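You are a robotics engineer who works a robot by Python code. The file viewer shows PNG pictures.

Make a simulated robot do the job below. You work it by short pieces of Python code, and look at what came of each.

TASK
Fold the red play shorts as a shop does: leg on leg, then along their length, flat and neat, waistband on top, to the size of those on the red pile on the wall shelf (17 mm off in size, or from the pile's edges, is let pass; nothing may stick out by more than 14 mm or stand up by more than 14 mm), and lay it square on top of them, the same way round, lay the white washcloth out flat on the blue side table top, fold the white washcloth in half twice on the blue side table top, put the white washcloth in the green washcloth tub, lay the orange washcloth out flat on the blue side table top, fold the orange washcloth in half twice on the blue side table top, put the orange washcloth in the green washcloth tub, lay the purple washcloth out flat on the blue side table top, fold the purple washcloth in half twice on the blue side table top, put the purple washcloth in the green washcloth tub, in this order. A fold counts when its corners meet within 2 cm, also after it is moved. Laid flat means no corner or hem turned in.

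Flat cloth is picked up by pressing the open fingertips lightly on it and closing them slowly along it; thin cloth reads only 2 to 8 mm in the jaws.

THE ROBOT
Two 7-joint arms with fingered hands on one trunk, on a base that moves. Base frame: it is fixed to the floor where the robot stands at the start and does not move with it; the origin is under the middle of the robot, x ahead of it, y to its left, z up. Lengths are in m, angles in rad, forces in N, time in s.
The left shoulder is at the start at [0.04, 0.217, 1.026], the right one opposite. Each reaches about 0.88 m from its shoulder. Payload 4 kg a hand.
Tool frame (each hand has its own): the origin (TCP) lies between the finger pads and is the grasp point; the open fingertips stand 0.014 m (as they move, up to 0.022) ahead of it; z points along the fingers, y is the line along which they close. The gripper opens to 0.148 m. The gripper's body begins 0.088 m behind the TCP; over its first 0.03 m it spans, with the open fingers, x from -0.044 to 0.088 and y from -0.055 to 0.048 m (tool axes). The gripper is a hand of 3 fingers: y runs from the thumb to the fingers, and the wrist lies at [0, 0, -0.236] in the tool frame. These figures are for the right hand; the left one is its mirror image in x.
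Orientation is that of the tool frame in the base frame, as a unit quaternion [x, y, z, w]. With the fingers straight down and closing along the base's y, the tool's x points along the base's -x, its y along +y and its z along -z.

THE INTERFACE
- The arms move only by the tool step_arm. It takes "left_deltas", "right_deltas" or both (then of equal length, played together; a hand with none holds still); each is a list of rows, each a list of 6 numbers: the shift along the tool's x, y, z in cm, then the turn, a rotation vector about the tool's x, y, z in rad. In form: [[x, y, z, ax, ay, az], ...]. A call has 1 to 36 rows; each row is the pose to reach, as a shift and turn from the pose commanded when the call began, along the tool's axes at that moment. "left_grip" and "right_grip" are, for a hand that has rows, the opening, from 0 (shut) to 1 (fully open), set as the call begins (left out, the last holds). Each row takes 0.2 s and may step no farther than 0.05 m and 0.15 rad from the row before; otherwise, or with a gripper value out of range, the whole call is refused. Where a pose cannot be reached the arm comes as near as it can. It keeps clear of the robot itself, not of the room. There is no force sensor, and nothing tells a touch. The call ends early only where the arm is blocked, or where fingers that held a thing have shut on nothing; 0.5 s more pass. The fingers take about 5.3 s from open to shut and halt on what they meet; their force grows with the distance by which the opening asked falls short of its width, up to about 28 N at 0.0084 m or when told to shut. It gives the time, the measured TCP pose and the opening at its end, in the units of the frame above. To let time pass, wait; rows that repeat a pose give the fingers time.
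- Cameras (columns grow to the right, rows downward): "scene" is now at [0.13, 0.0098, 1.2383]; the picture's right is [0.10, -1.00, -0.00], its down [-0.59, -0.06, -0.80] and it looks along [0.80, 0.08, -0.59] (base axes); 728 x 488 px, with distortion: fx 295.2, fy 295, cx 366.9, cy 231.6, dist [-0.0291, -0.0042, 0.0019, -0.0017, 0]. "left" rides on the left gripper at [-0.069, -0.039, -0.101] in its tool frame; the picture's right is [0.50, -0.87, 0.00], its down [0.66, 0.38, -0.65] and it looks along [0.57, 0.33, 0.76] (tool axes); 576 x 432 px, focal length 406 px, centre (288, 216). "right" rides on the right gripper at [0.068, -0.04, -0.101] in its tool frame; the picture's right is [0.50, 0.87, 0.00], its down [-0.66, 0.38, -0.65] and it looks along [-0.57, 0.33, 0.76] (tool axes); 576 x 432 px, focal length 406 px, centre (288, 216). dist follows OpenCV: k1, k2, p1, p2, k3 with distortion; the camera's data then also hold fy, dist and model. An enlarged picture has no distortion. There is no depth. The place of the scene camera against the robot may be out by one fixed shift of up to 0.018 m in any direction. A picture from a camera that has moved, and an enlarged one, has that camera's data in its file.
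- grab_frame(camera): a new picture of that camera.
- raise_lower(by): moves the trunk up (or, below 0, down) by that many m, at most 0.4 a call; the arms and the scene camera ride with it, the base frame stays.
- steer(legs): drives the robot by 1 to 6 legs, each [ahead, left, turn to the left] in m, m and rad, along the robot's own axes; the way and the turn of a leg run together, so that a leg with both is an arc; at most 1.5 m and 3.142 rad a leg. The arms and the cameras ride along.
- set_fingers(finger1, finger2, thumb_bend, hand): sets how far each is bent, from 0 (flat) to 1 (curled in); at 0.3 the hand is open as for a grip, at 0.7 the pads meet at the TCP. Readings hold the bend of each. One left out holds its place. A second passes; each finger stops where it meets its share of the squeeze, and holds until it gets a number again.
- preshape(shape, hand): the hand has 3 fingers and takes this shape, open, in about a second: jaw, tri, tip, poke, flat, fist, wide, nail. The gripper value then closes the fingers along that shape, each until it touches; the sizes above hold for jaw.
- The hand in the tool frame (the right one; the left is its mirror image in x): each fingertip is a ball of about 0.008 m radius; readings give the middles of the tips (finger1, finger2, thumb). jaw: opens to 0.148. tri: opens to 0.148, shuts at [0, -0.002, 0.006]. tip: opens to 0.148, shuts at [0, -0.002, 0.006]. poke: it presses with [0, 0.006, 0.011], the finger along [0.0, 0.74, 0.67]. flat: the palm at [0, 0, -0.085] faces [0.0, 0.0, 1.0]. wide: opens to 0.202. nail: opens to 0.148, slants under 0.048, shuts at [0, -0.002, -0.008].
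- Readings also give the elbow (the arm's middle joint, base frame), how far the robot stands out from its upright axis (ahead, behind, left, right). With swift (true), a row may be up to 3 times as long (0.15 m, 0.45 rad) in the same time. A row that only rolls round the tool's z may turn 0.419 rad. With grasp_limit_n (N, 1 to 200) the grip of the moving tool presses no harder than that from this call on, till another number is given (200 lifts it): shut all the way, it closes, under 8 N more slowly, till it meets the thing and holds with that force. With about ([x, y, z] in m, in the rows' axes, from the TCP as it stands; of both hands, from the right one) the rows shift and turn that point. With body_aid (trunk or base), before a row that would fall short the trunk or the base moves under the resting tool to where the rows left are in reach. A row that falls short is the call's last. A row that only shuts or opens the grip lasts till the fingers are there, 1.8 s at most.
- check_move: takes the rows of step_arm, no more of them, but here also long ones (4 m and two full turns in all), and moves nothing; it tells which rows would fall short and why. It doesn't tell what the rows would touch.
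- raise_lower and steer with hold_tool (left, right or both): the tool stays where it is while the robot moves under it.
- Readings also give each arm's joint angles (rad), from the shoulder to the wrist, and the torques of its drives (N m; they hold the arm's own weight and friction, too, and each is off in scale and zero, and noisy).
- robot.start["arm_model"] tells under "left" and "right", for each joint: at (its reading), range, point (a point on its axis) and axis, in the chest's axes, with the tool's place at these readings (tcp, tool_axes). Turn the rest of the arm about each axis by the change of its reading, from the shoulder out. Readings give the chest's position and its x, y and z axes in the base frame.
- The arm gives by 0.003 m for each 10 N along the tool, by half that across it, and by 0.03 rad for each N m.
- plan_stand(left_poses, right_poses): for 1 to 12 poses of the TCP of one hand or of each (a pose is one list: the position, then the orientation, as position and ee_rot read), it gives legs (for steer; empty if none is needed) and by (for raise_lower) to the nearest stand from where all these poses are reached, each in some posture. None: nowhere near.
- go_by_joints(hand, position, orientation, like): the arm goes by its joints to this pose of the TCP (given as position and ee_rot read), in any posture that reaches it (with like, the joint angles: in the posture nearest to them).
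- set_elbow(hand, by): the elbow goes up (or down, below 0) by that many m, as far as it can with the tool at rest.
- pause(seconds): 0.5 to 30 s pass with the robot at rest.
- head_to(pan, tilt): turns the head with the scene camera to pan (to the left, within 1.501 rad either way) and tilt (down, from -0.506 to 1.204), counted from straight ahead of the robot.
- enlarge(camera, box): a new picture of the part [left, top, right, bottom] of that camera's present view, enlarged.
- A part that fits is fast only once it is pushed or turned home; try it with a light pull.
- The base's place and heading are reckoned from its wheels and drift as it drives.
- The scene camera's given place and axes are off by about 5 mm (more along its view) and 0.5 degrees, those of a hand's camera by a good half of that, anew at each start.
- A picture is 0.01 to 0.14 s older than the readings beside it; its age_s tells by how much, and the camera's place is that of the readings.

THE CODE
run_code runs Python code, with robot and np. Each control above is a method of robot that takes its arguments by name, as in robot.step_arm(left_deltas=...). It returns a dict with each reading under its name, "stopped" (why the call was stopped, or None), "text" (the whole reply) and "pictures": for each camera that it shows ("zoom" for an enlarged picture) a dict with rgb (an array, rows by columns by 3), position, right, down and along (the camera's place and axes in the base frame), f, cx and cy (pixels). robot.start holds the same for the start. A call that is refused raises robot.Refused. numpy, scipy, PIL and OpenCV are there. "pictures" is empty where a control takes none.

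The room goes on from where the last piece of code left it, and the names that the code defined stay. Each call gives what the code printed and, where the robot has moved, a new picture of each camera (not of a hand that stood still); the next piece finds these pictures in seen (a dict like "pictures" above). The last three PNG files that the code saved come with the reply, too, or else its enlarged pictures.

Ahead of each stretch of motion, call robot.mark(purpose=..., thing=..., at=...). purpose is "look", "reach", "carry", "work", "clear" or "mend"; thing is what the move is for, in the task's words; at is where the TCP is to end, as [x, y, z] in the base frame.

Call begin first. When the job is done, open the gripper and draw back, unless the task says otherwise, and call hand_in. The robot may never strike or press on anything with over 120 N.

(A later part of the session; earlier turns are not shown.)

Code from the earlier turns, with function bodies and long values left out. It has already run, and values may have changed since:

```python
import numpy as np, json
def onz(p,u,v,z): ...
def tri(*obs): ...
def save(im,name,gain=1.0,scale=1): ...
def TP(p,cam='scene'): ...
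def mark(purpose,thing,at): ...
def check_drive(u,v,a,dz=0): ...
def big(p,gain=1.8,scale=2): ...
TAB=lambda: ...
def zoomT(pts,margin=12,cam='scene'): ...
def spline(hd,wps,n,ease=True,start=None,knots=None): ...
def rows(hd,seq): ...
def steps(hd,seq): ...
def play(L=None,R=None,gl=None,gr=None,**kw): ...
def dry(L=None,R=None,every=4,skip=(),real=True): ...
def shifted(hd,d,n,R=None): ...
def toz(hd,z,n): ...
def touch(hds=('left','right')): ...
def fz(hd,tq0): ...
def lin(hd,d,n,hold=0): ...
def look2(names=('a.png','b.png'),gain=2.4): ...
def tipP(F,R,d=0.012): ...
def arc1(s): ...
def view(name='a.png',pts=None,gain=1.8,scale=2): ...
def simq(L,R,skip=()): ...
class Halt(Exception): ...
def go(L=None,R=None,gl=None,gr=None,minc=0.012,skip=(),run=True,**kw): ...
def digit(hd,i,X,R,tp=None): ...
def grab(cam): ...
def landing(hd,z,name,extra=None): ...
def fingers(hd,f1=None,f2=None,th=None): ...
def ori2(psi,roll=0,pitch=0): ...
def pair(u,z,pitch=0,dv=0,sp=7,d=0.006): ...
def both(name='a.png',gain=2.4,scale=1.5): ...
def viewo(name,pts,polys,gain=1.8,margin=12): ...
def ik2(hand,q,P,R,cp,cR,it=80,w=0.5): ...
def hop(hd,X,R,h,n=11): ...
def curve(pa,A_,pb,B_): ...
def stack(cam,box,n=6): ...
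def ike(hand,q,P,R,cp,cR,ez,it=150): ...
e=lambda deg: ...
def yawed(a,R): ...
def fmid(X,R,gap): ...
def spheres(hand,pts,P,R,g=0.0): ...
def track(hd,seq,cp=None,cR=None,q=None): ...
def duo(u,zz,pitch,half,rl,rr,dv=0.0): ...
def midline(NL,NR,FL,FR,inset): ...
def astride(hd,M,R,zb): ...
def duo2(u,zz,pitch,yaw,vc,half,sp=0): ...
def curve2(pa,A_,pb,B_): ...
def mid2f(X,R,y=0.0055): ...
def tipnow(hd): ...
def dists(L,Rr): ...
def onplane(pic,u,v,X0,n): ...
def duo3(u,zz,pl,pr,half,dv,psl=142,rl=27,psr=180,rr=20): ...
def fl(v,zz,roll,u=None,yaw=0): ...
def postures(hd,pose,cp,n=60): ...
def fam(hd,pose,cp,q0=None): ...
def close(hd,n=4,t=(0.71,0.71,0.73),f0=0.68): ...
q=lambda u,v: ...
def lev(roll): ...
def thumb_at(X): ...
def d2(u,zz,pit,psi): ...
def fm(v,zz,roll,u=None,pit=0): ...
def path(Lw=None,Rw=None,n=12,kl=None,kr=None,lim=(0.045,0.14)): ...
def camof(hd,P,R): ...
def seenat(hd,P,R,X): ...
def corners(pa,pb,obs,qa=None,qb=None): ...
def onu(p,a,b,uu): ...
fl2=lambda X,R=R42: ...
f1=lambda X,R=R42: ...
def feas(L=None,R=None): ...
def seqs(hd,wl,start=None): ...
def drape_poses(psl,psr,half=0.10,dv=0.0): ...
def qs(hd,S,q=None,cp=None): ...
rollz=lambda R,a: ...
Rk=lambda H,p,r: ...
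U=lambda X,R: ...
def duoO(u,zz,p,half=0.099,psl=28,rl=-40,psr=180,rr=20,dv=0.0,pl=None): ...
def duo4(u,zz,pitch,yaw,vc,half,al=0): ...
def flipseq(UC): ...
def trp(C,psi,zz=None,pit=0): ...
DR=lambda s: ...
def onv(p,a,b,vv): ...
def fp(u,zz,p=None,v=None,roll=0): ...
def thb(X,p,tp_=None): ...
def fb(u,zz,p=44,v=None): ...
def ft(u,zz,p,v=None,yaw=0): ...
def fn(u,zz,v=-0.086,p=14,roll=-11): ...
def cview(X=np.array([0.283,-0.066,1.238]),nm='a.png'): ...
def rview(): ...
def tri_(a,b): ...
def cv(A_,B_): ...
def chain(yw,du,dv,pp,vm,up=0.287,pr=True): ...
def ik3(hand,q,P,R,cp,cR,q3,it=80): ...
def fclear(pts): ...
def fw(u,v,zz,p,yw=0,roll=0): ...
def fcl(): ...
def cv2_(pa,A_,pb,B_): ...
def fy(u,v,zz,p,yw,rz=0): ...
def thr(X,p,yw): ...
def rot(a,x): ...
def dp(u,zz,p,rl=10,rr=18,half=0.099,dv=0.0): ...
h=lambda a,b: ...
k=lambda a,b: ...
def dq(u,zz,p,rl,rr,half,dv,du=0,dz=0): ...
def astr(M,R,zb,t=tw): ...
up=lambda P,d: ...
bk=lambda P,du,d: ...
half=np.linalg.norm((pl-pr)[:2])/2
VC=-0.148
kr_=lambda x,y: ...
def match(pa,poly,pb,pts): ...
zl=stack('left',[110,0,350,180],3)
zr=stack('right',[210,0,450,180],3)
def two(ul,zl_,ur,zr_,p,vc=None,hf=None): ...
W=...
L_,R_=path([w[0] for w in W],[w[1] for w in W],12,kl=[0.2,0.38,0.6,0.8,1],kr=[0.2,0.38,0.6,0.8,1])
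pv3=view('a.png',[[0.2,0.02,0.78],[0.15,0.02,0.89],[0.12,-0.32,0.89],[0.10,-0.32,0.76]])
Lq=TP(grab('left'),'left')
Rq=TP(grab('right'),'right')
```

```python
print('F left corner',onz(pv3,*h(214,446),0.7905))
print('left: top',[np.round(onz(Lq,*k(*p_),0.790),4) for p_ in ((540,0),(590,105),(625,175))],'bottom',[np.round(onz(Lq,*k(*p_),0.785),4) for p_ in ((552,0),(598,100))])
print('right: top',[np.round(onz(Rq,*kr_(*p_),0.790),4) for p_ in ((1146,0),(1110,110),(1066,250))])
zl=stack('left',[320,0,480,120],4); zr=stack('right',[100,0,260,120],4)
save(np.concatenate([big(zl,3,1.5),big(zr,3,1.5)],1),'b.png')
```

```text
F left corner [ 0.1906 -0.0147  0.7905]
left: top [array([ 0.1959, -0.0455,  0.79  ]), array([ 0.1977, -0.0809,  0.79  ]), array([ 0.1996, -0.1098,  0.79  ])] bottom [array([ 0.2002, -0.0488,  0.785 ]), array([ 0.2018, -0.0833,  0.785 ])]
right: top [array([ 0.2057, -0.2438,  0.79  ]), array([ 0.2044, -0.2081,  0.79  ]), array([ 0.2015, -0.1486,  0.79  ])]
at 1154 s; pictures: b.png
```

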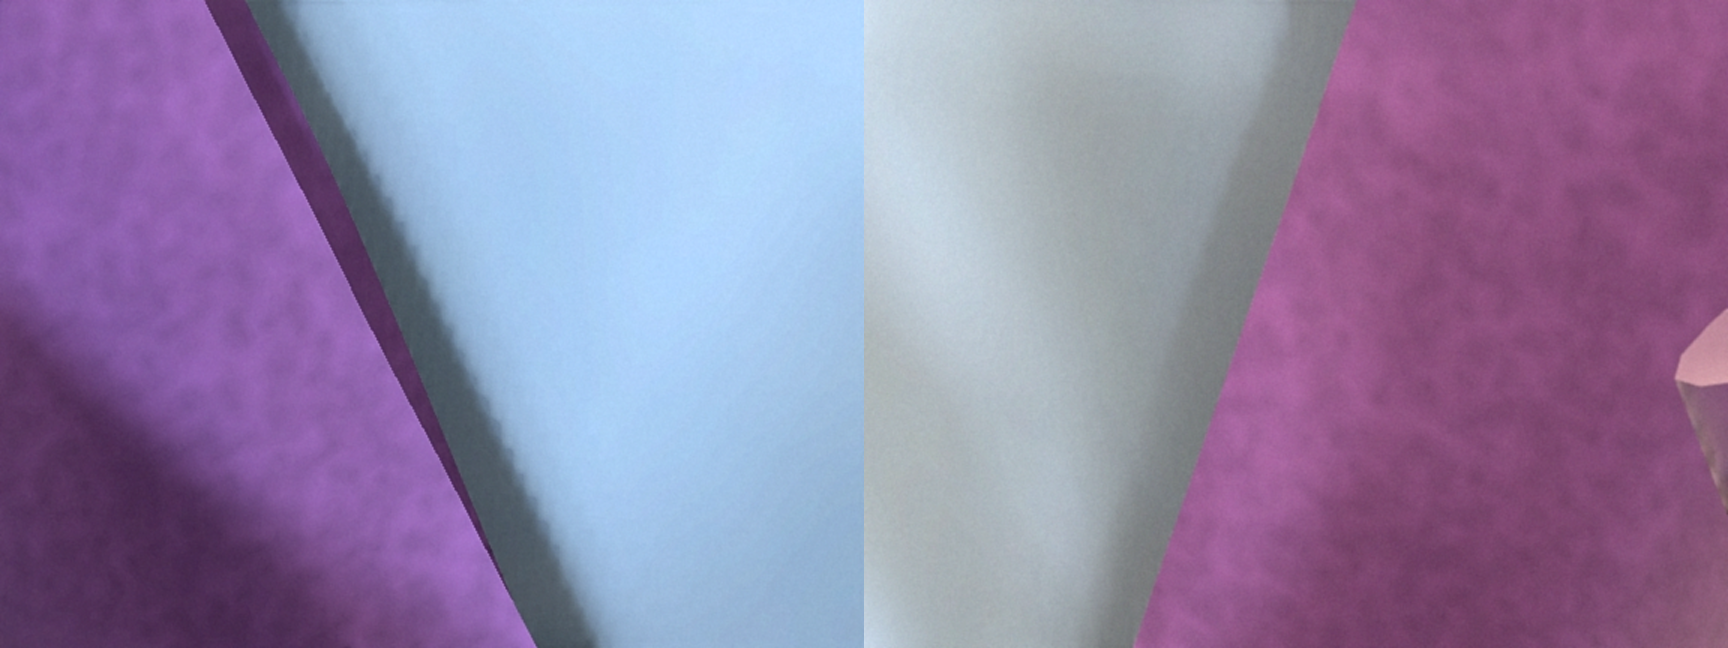

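```python
for uu,zz in ((0.132,0.859),(0.12,0.85),(0.14,0.87)):
    for pp in (20,30,40):
        for rl in (0,-12):
            P,R=tipP([uu,-0.235,zz],ori2(180,rl,pp),0.006); Pl,Rl=tipP([uu,-0.061,zz],ori2(180,-rl,pp),0.006)
            print(uu,zz,pp,rl,seenat('right',P,R,np.array([0.2,-0.275,0.785])),seenat('left',Pl,Rl,np.array([0.195,-0.018,0.787]))[1])
```

```text
0.132 0.859 20 0 (array([ 0.133, -0.304,  0.973]), array([257., -50.])) [308. -51.]
0.132 0.859 20 -12 (array([ 0.129, -0.28 ,  0.984]), array([237.,  -7.])) [328.  -8.]
0.132 0.859 30 0 (array([ 0.113, -0.304,  0.972]), array([291., -29.])) [274. -30.]
0.132 0.859 30 -12 (array([ 0.107, -0.28 ,  0.982]), array([269.,  13.])) [297.  11.]
0.132 0.859 40 0 (array([ 0.094, -0.304,  0.967]), array([324.,  -8.])) [242.  -9.]
0.132 0.859 40 -12 (array([ 0.086, -0.28 ,  0.976]), array([300.,  31.])) [268.  29.]
0.12 0.85 20 0 (array([ 0.121, -0.304,  0.964]), array([223., -70.])) [341. -71.]
0.12 0.85 20 -12 (array([ 0.117, -0.28 ,  0.975]), array([207., -25.])) [358. -27.]
0.12 0.85 30 0 (array([ 0.101, -0.304,  0.963]), array([261., -49.])) [305. -50.]
0.12 0.85 30 -12 (array([ 0.095, -0.28 ,  0.973]), array([241.,  -5.])) [326.  -7.]
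0.12 0.85 40 0 (array([ 0.082, -0.304,  0.958]), array([296., -28.])) [271. -29.]
0.12 0.85 40 -12 (array([ 0.074, -0.28 ,  0.967]), array([273.,  15.])) [295.  12.]
0.14 0.87 20 0 (array([ 0.141, -0.304,  0.984]), array([281., -38.])) [284. -38.]
0.14 0.87 20 -12 (array([ 0.137, -0.28 ,  0.995]), array([259.,   6.])) [306.   5.]
0.14 0.87 30 0 (array([ 0.121, -0.304,  0.983]), array([315., -16.])) [251. -16.]
0.14 0.87 30 -12 (array([ 0.115, -0.28 ,  0.993]), array([290.,  25.])) [276.  24.]
0.14 0.87 40 0 (array([ 0.102, -0.304,  0.978]), array([347.,   6.])) [219.   5.]
0.14 0.87 40 -12 (array([ 0.094, -0.28 ,  0.987]), array([321.,  44.])) [246.  42.]
at 1154 s; pictures: none, as the robot has not moved
```

```python
Lw=[tipP([0.130,VC+half,0.857],ori2(180,0,30),0.006)]; Rw=[tipP([0.130,VC-half,0.858],ori2(180,-9,39),0.006)]
L_,R_=path(Lw,Rw,6)
go(L_,R_,skip=('top',))
pv3=view('a.png',[[0.2,0.02,0.78],[0.15,0.02,0.89],[0.12,-0.32,0.89],[0.10,-0.32,0.76]])
Lq=TP(grab('left'),'left'); Rq=TP(grab('right'),'right')
zr=stack('right',[220,0,420,150],4)
save(np.concatenate([big(grab('right'),2.6,1.5),big(zr,3,1.5)],1),'b.png')
```

```text
plan: rows 6 room (0.118, 'shelf', 12, 'left', 0) arms (0.031, 12, 12, 5) ik 0.0001
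at 1157 s; pictures: scene, right, left, a.png, b.png
```

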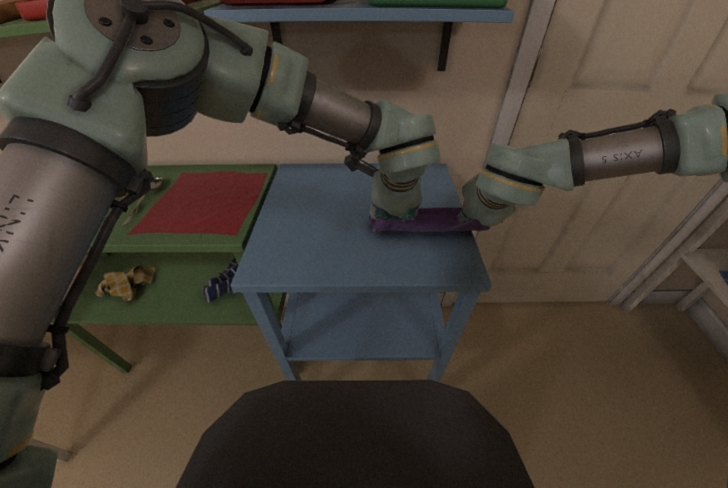

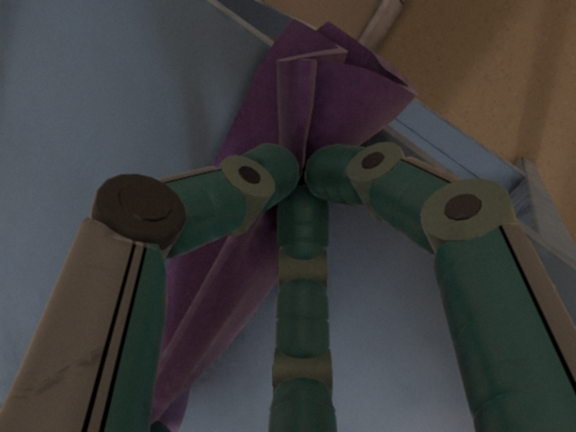

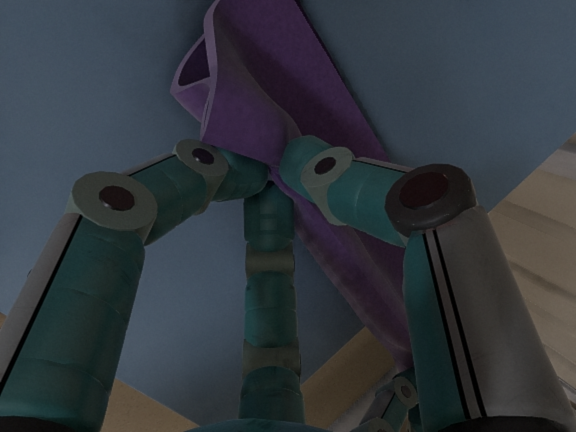

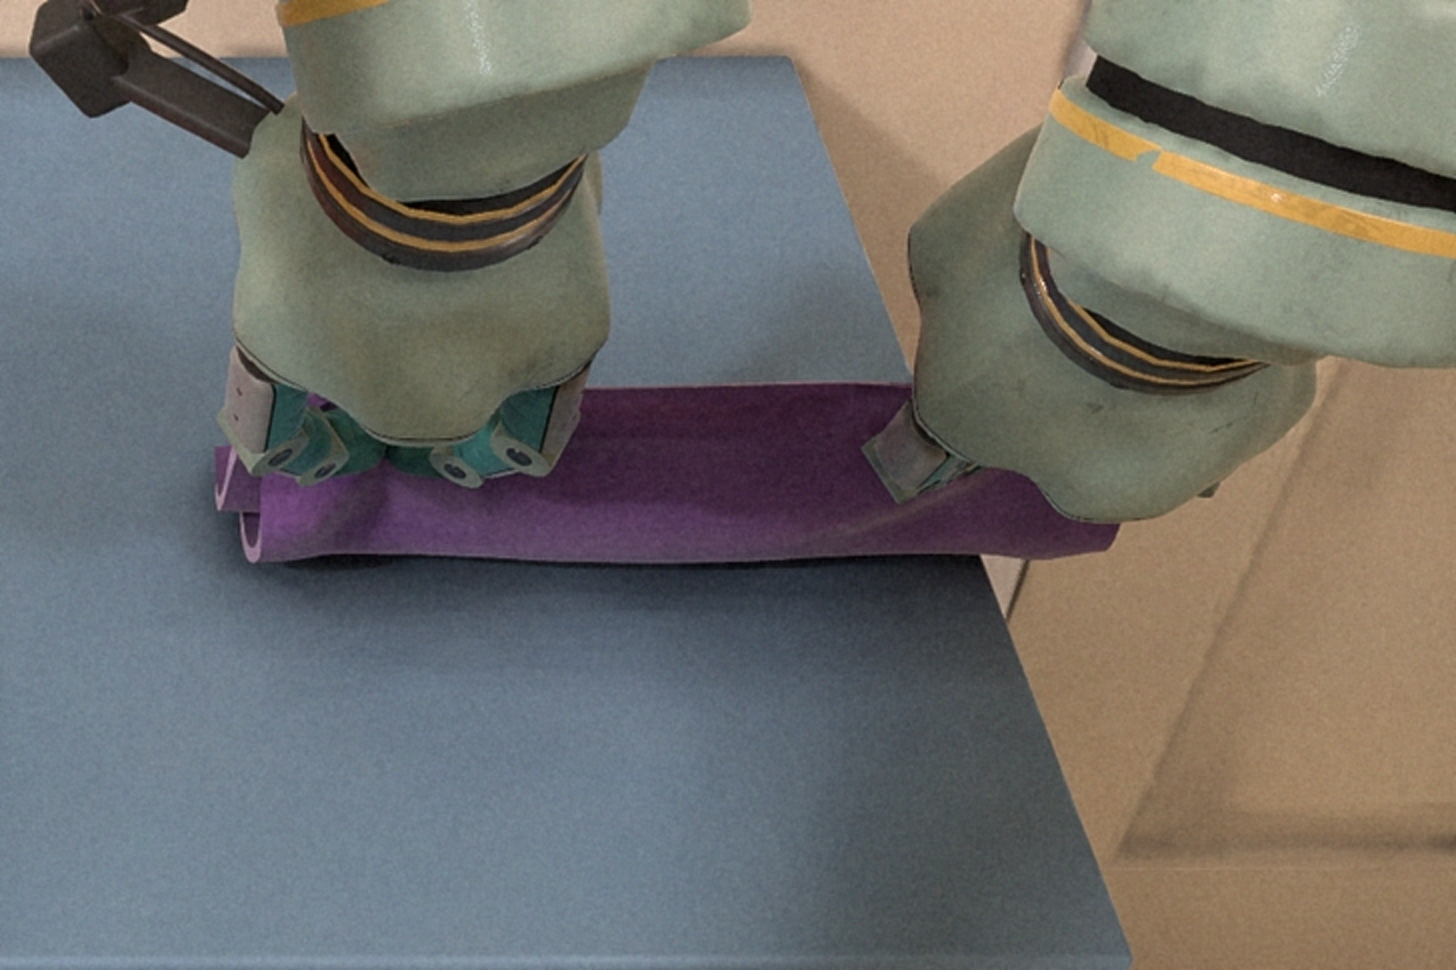

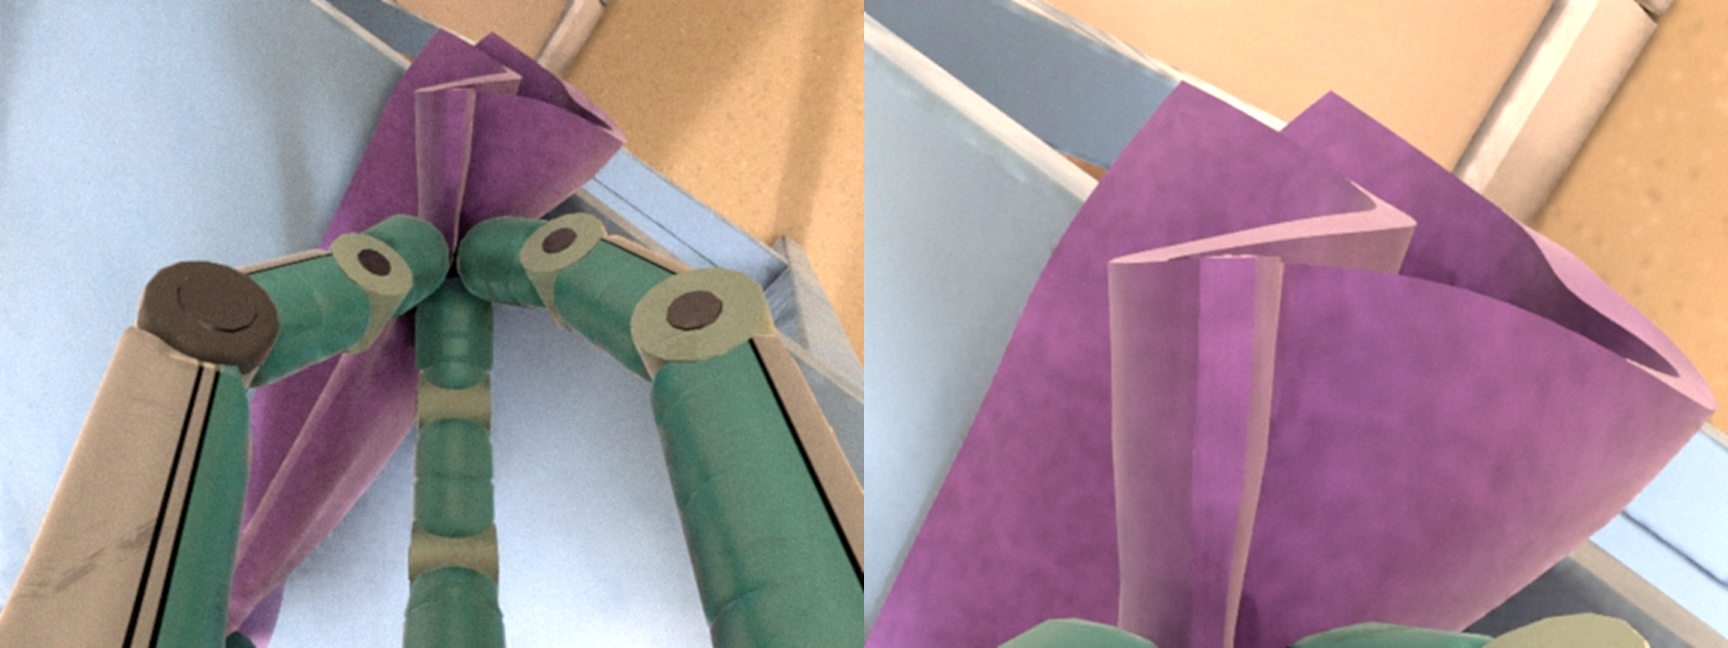

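```python
for z_ in (0.790,0.786,0.782): print('F',z_,onz(zr,*kr_(1182,81),z_))
for z_ in (0.785,0.780,0.775): print('N',z_,onz(zr,*kr_(1331,91),z_),onz(zr,*kr_(1280,132),z_))
print('F hem',[np.round(onz(zr,*kr_(*p_),0.790),4) for p_ in ((1100,175),(1030,300),(900,590))],'edge',onz(zr,*kr_(1095,195),0.78))
print(zr['position'],tipnow('right'))
```

```text
F 0.79 [ 0.2003 -0.2708  0.79  ]
F 0.786 [ 0.2027 -0.2705  0.786 ]
F 0.782 [ 0.2051 -0.2702  0.782 ]
N 0.785 [ 0.1862 -0.2783  0.785 ] [ 0.1893 -0.2719  0.785 ]
N 0.78 [ 0.1888 -0.2781  0.78  ] [ 0.1919 -0.2716  0.78  ]
N 0.775 [ 0.1913 -0.2779  0.775 ] [ 0.1945 -0.2712  0.775 ]
F hem [array([ 0.2042, -0.2575,  0.79  ]), array([ 0.2049, -0.2412,  0.79  ]), array([ 0.2026, -0.2013,  0.79  ])] edge [ 0.2097 -0.2538  0.78  ]
[ 0.0895 -0.2853  0.9757] [ 0.13  -0.235  0.858]
at 1157 s; pictures: none, as the robot has not moved
```

```python
mark('mend','purple washcloth',[0.147,-0.234,0.886])
def two2(Lp,Rp,pl=30,pr=39,rr=-9,rl=0):
    Lp=np.array(Lp,float); Rp=np.array(Rp,float); hv=np.sqrt(half**2-((Rp[0]-Lp[0])/2)**2-((Rp[1]-Lp[1])/2)**2)
    return tipP([Lp[0],VC+hv,Lp[1]],ori2(180,rl,pl),0.006),tipP([Rp[0],VC-hv,Rp[1]],ori2(180,rr,pr),0.006)
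W=[two2((0.138,0.864),(0.143,0.874)),two2((0.144,0.870),(0.147,0.886))]
L_,R_=path([w[0] for w in W],[w[1] for w in W],6,kl=[0.55,1],kr=[0.55,1])
go(L_,R_,skip=('top',))
def lookR():
    global zr,Rq,Lq
    Rq=TP(grab('right'),'right'); Lq=TP(grab('left'),'left'); zr=stack('right',[220,0,420,150],4)
    save(np.concatenate([big(grab('left'),2.6,1.5),big(zr,3,1.5)],1),'b.png')
lookR()
pv3=view('a.png',[[0.2,0.02,0.78],[0.15,0.02,0.89],[0.12,-0.32,0.89],[0.10,-0.32,0.76]])
```

```text
plan: rows 6 room (0.139, 'legR', 15, 'right', 0) arms (0.028, 12, 12, 3) ik 0.0002
at 1158 s; pictures: scene, right, left, b.png, a.png
```

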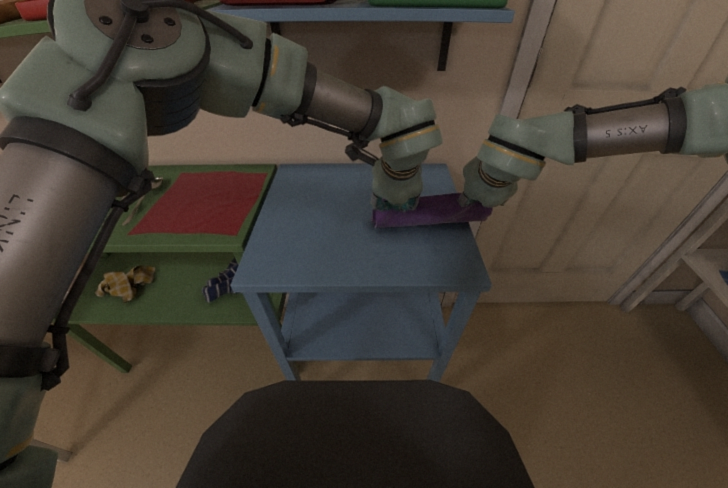

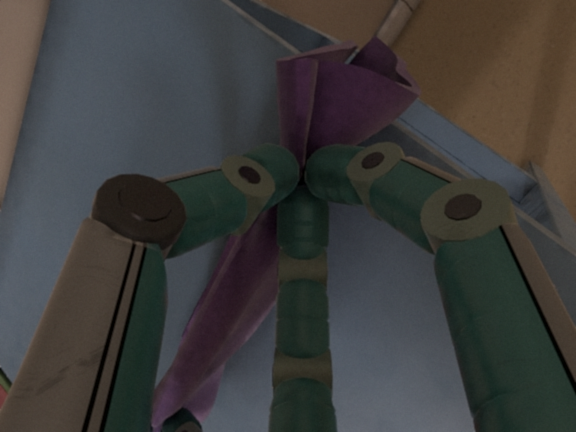

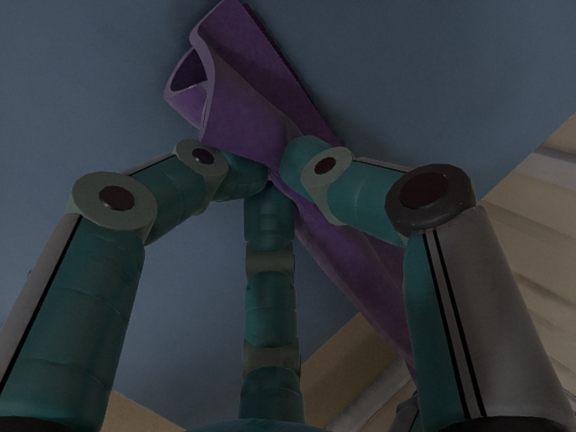

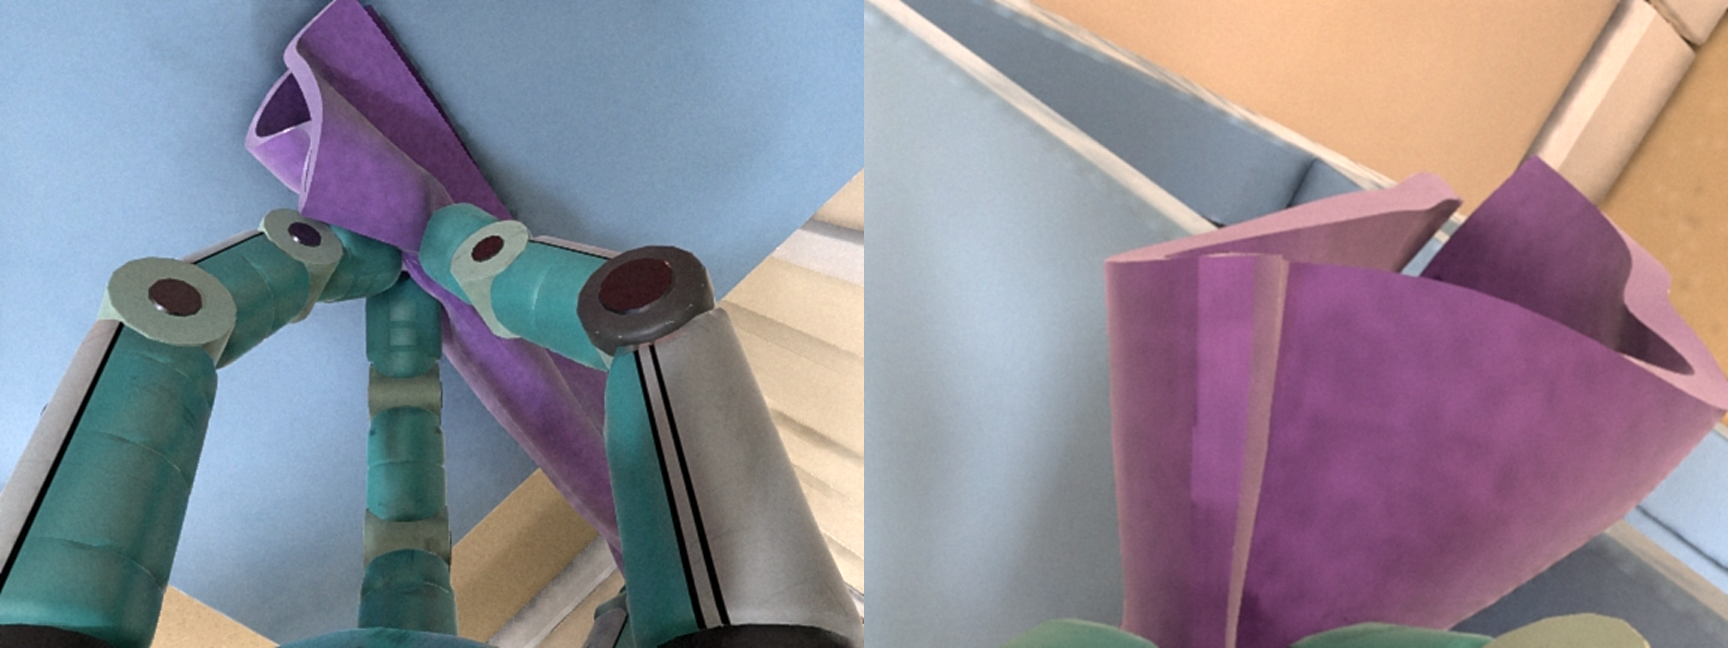

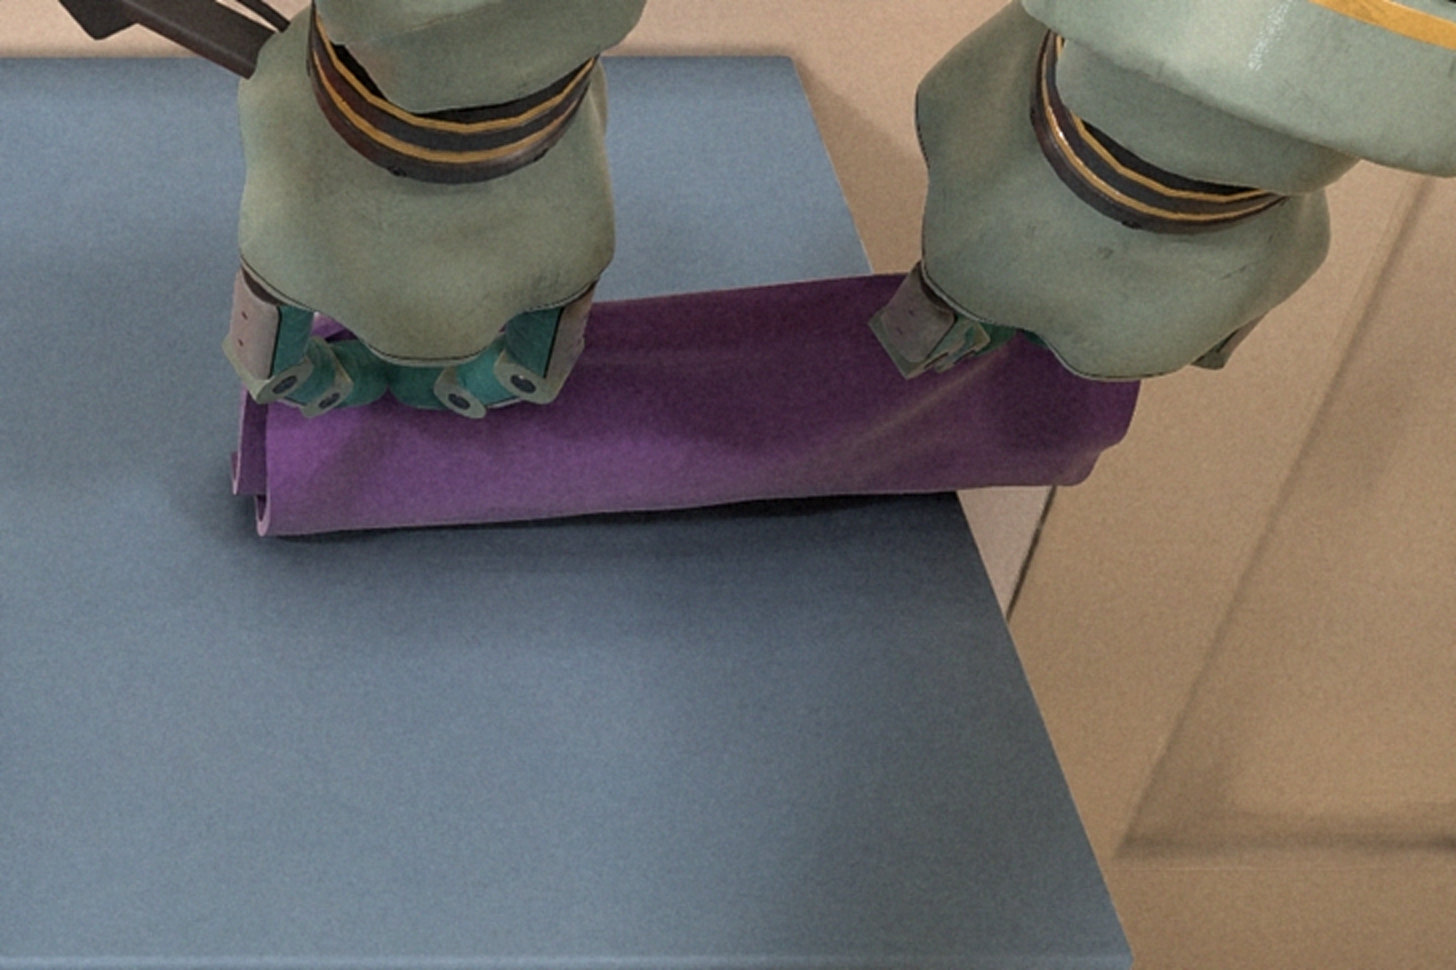

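```python
for z_ in (0.795,0.788,0.782): print('F',z_,onz(zr,*kr_(1460,200),z_))
for z_ in (0.785,0.780,0.775): print('N',z_,onz(zr,*kr_(1535,154),z_),onz(zr,*kr_(1415,275),z_))
print('edge',onz(zr,*kr_(1095,150),0.78),zr['position'],tipnow('right'))
print('left top',[np.round(onz(Lq,*k(*p_),0.790),4) for p_ in ((358,0),(440,105),(490,190))],'bottom',[np.round(onz(Lq,*k(*p_),0.785),4) for p_ in ((373,7),(448,105),(510,212))])
print('N bend right',[np.round(onz(pv3,*h(*p_),0.79),4) for p_ in ((263,535),(600,512),(800,495),(955,490),(1075,484))])
```

```text
F 0.795 [ 0.1911 -0.2753  0.795 ]
F 0.788 [ 0.1939 -0.275   0.788 ]
F 0.782 [ 0.1963 -0.2747  0.782 ]
N 0.785 [ 0.19   -0.2837  0.785 ] [ 0.195  -0.2649  0.785 ]
N 0.78 [ 0.1919 -0.2837  0.78  ] [ 0.197  -0.2644  0.78  ]
N 0.775 [ 0.1938 -0.2836  0.775 ] [ 0.199 -0.264  0.775]
edge [ 0.2474 -0.2537  0.78  ] [ 0.1068 -0.2849  1.0036] [ 0.147  -0.2346  0.886 ]
left top [array([ 0.1919, -0.0229,  0.79  ]), array([ 0.198 , -0.0639,  0.79  ]), array([ 0.1985, -0.1013,  0.79  ])] bottom [array([ 0.1966, -0.0278,  0.785 ]), array([ 0.2024, -0.0675,  0.785 ]), array([ 0.2031, -0.1174,  0.785 ])]
N bend right [array([ 0.15  , -0.0291,  0.79  ]), array([ 0.1603, -0.1339,  0.79  ]), array([ 0.168 , -0.1974,  0.79  ]), array([ 0.1703, -0.2464,  0.79  ]), array([ 0.173 , -0.2848,  0.79  ])]
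at 1158 s; pictures: none, as the robot has not moved
```

```python
mark('work','purple washcloth',[0.075,-0.235,0.805])
W=[two2((0.141,0.869),(0.138,0.886)),two2((0.135,0.862),(0.129,0.875)),two2((0.126,0.851),(0.121,0.856))]
L_,R_=path([w[0] for w in W],[w[1] for w in W],8,kl=[0.33,0.66,1],kr=[0.33,0.66,1])
go(L_,R_,skip=('top',))
lookR()
pv3=view('a.png',[[0.2,0.02,0.78],[0.15,0.02,0.89],[0.12,-0.32,0.89],[0.10,-0.32,0.76]])
```

```text
plan: rows 8 room (0.135, 'legR', 15, 'right', 7) arms (0.028, 12, 12, 0) ik 0.0002
at 1160 s; pictures: scene, right, left, b.png, a.png
```

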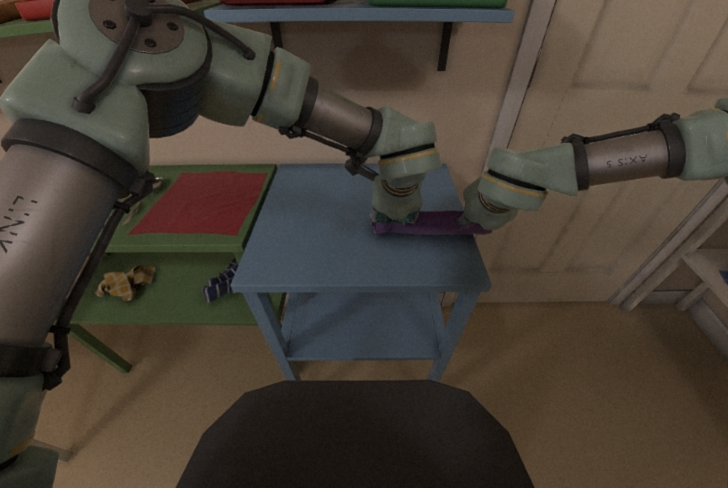

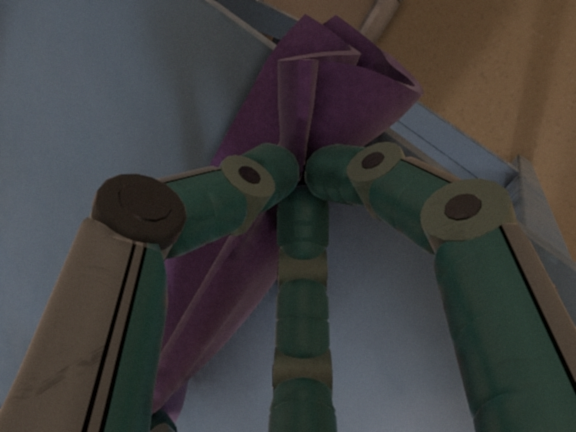

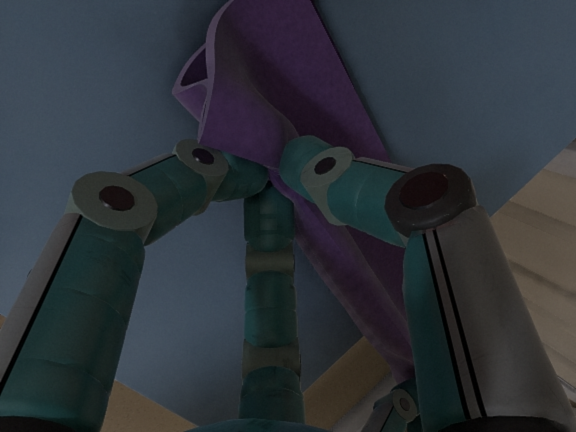

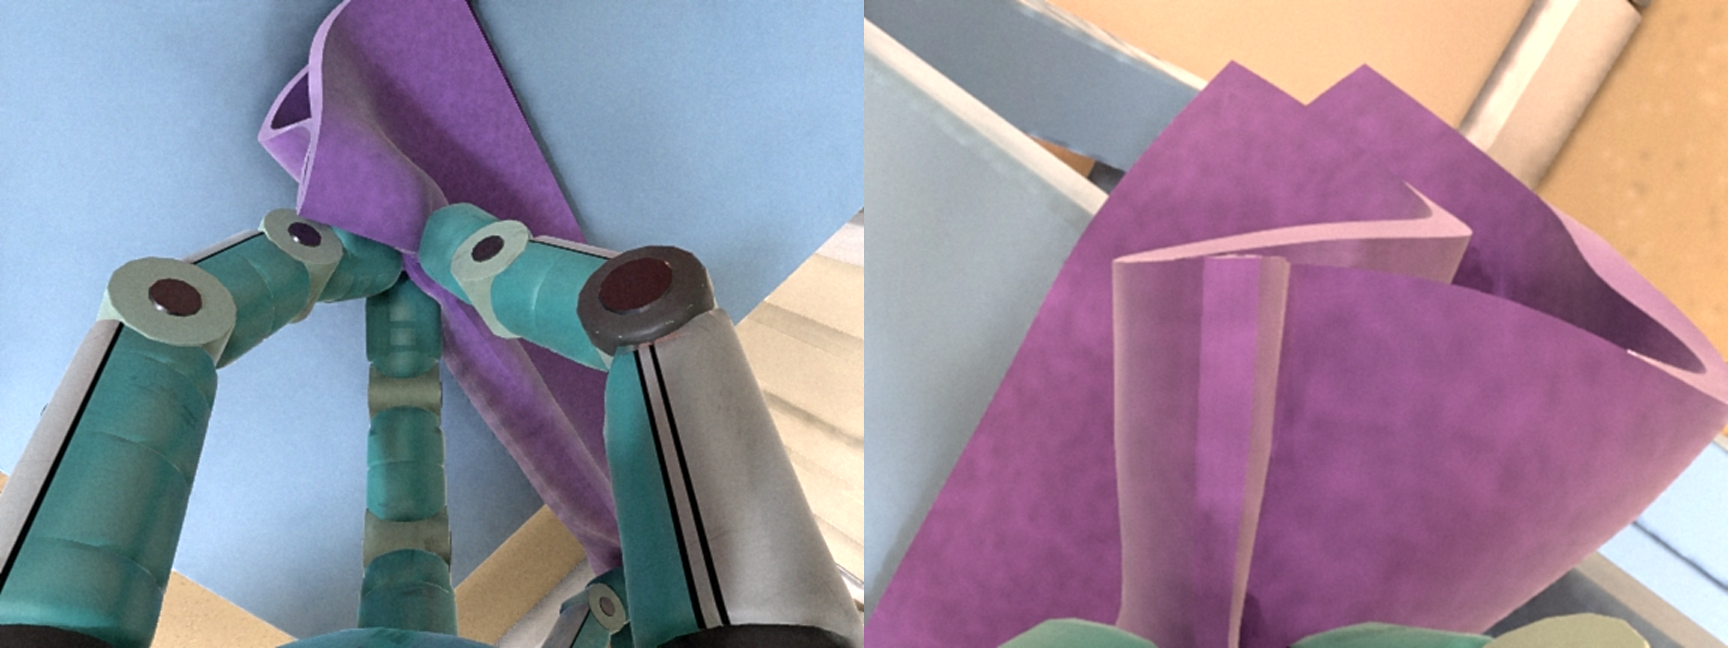

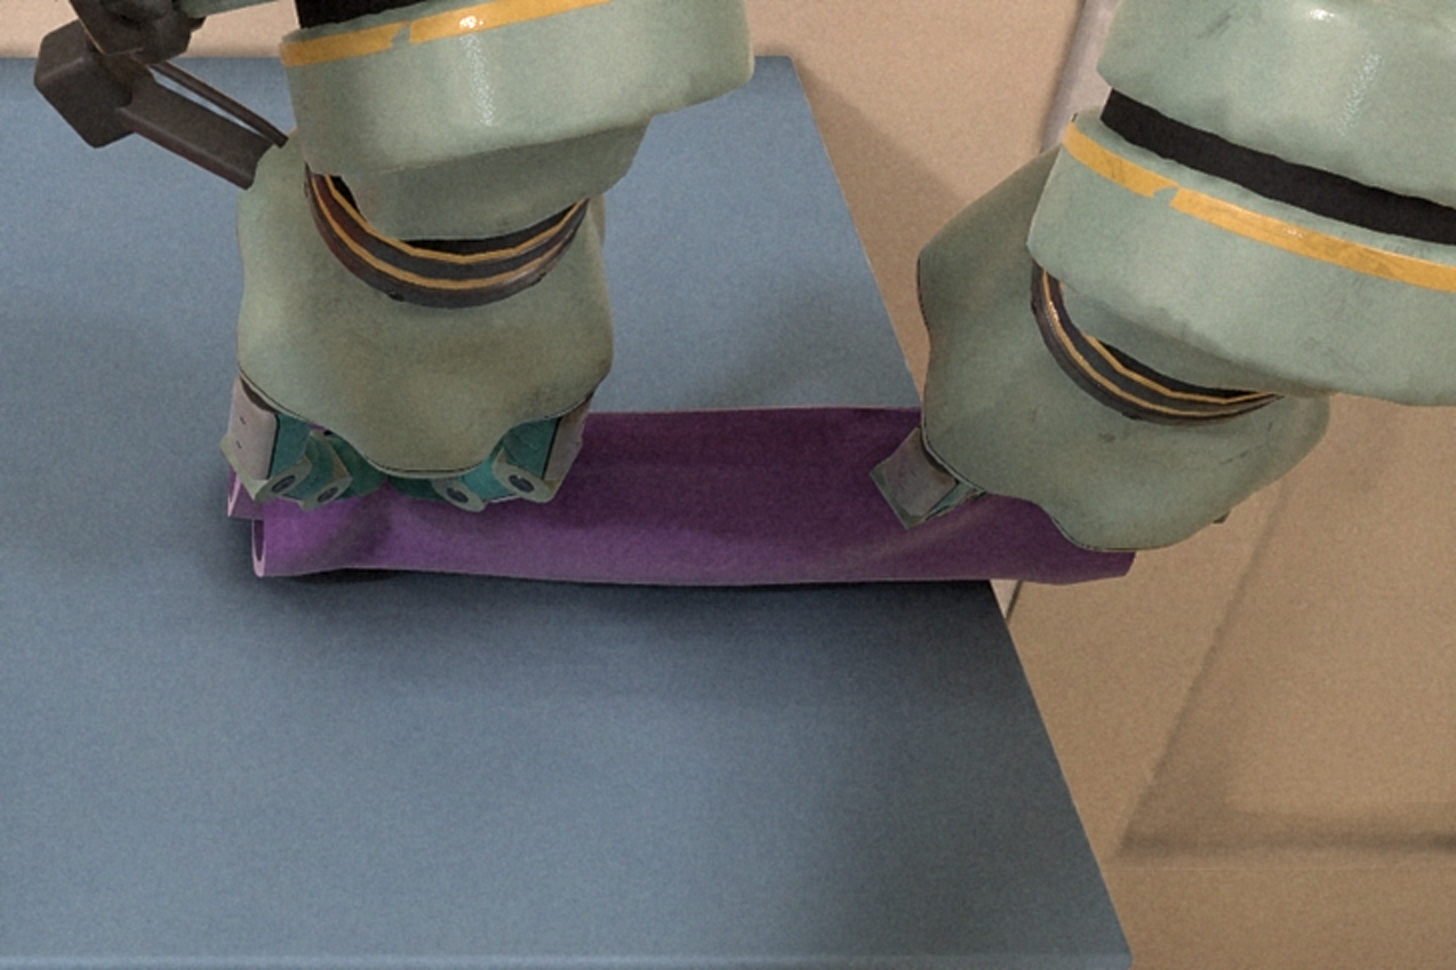

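```python
for z_ in (0.790,0.786,0.782): print('F',z_,onz(zr,*kr_(1232,60),z_))
for z_ in (0.785,0.780,0.775): print('N',z_,onz(zr,*kr_(1365,64),z_),onz(zr,*kr_(1306,105),z_))
print('F hem',[np.round(onz(zr,*kr_(*p_),0.790),4) for p_ in ((1140,155),(1070,255),(880,600))],'edge',onz(zr,*kr_(1095,205),0.78))
print('left top',[np.round(onz(Lq,*k(*p_),0.790),4) for p_ in ((463,0),(520,110),(575,220))],'bottom',[np.round(onz(Lq,*k(*p_),0.785),4) for p_ in ((470,0),(525,110))])
```

```text
F 0.79 [ 0.1863 -0.2761  0.79  ]
F 0.786 [ 0.1886 -0.2759  0.786 ]
F 0.782 [ 0.1909 -0.2756  0.782 ]
N 0.785 [ 0.1747 -0.2829  0.785 ] [ 0.1785 -0.2763  0.785 ]
N 0.78 [ 0.1772 -0.2828  0.78  ] [ 0.181 -0.276  0.78 ]
N 0.775 [ 0.1796 -0.2827  0.775 ] [ 0.1836 -0.2758  0.775 ]
F hem [array([ 0.191 , -0.2626,  0.79  ]), array([ 0.1931, -0.2491,  0.79  ]), array([ 0.1948, -0.1997,  0.79  ])] edge [ 0.1993 -0.2537  0.78  ]
left top [array([ 0.1952, -0.0372,  0.79  ]), array([ 0.1962, -0.0755,  0.79  ]), array([ 0.1967, -0.1237,  0.79  ])] bottom [array([ 0.1996, -0.0397,  0.785 ]), array([ 0.2003, -0.0789,  0.785 ])]
at 1160 s; pictures: none, as the robot has not moved
```

```python
W=[two2((0.110,0.835),(0.104,0.838),27,32,-5),two2((0.094,0.817),(0.087,0.819),23,25,-2),two2((0.080,0.805),(0.072,0.805),20,20,0)]
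L_,R_=path([w[0] for w in W],[w[1] for w in W],9,kl=[0.36,0.7,1],kr=[0.36,0.7,1])
go(L_,R_,skip=('top',))
touch()
both('b.png',2.4)
pv3=view('a.png',[[0.22,0.02,0.78],[0.2,0.02,0.84],[0.02,-0.32,0.78],[0.02,0.02,0.78]])
```

```text
plan: rows 9 room (0.104, 'legR', 15, 'right', 8) arms (0.033, 12, 12, 0) ik 0.0001
  left zc 0.8106 err [ 0.6  0.3 -0.4] rot [-0.001  0.002  0.   ] tips z [0.801  0.8008 0.8083] gap 0.004 tq [17.76, 2.83, 5.28, -3.04, -0.19]
  right zc 0.8106 err [ 1.  -0.6  0.1] rot [ 0.001  0.    -0.004] tips z [0.8024 0.8018 0.8084] gap 0.0026 tq [18.09, -1.5, 8.59, -2.31, -0.29]
at 1163 s; pictures: scene, right, left, b.png, a.png
```

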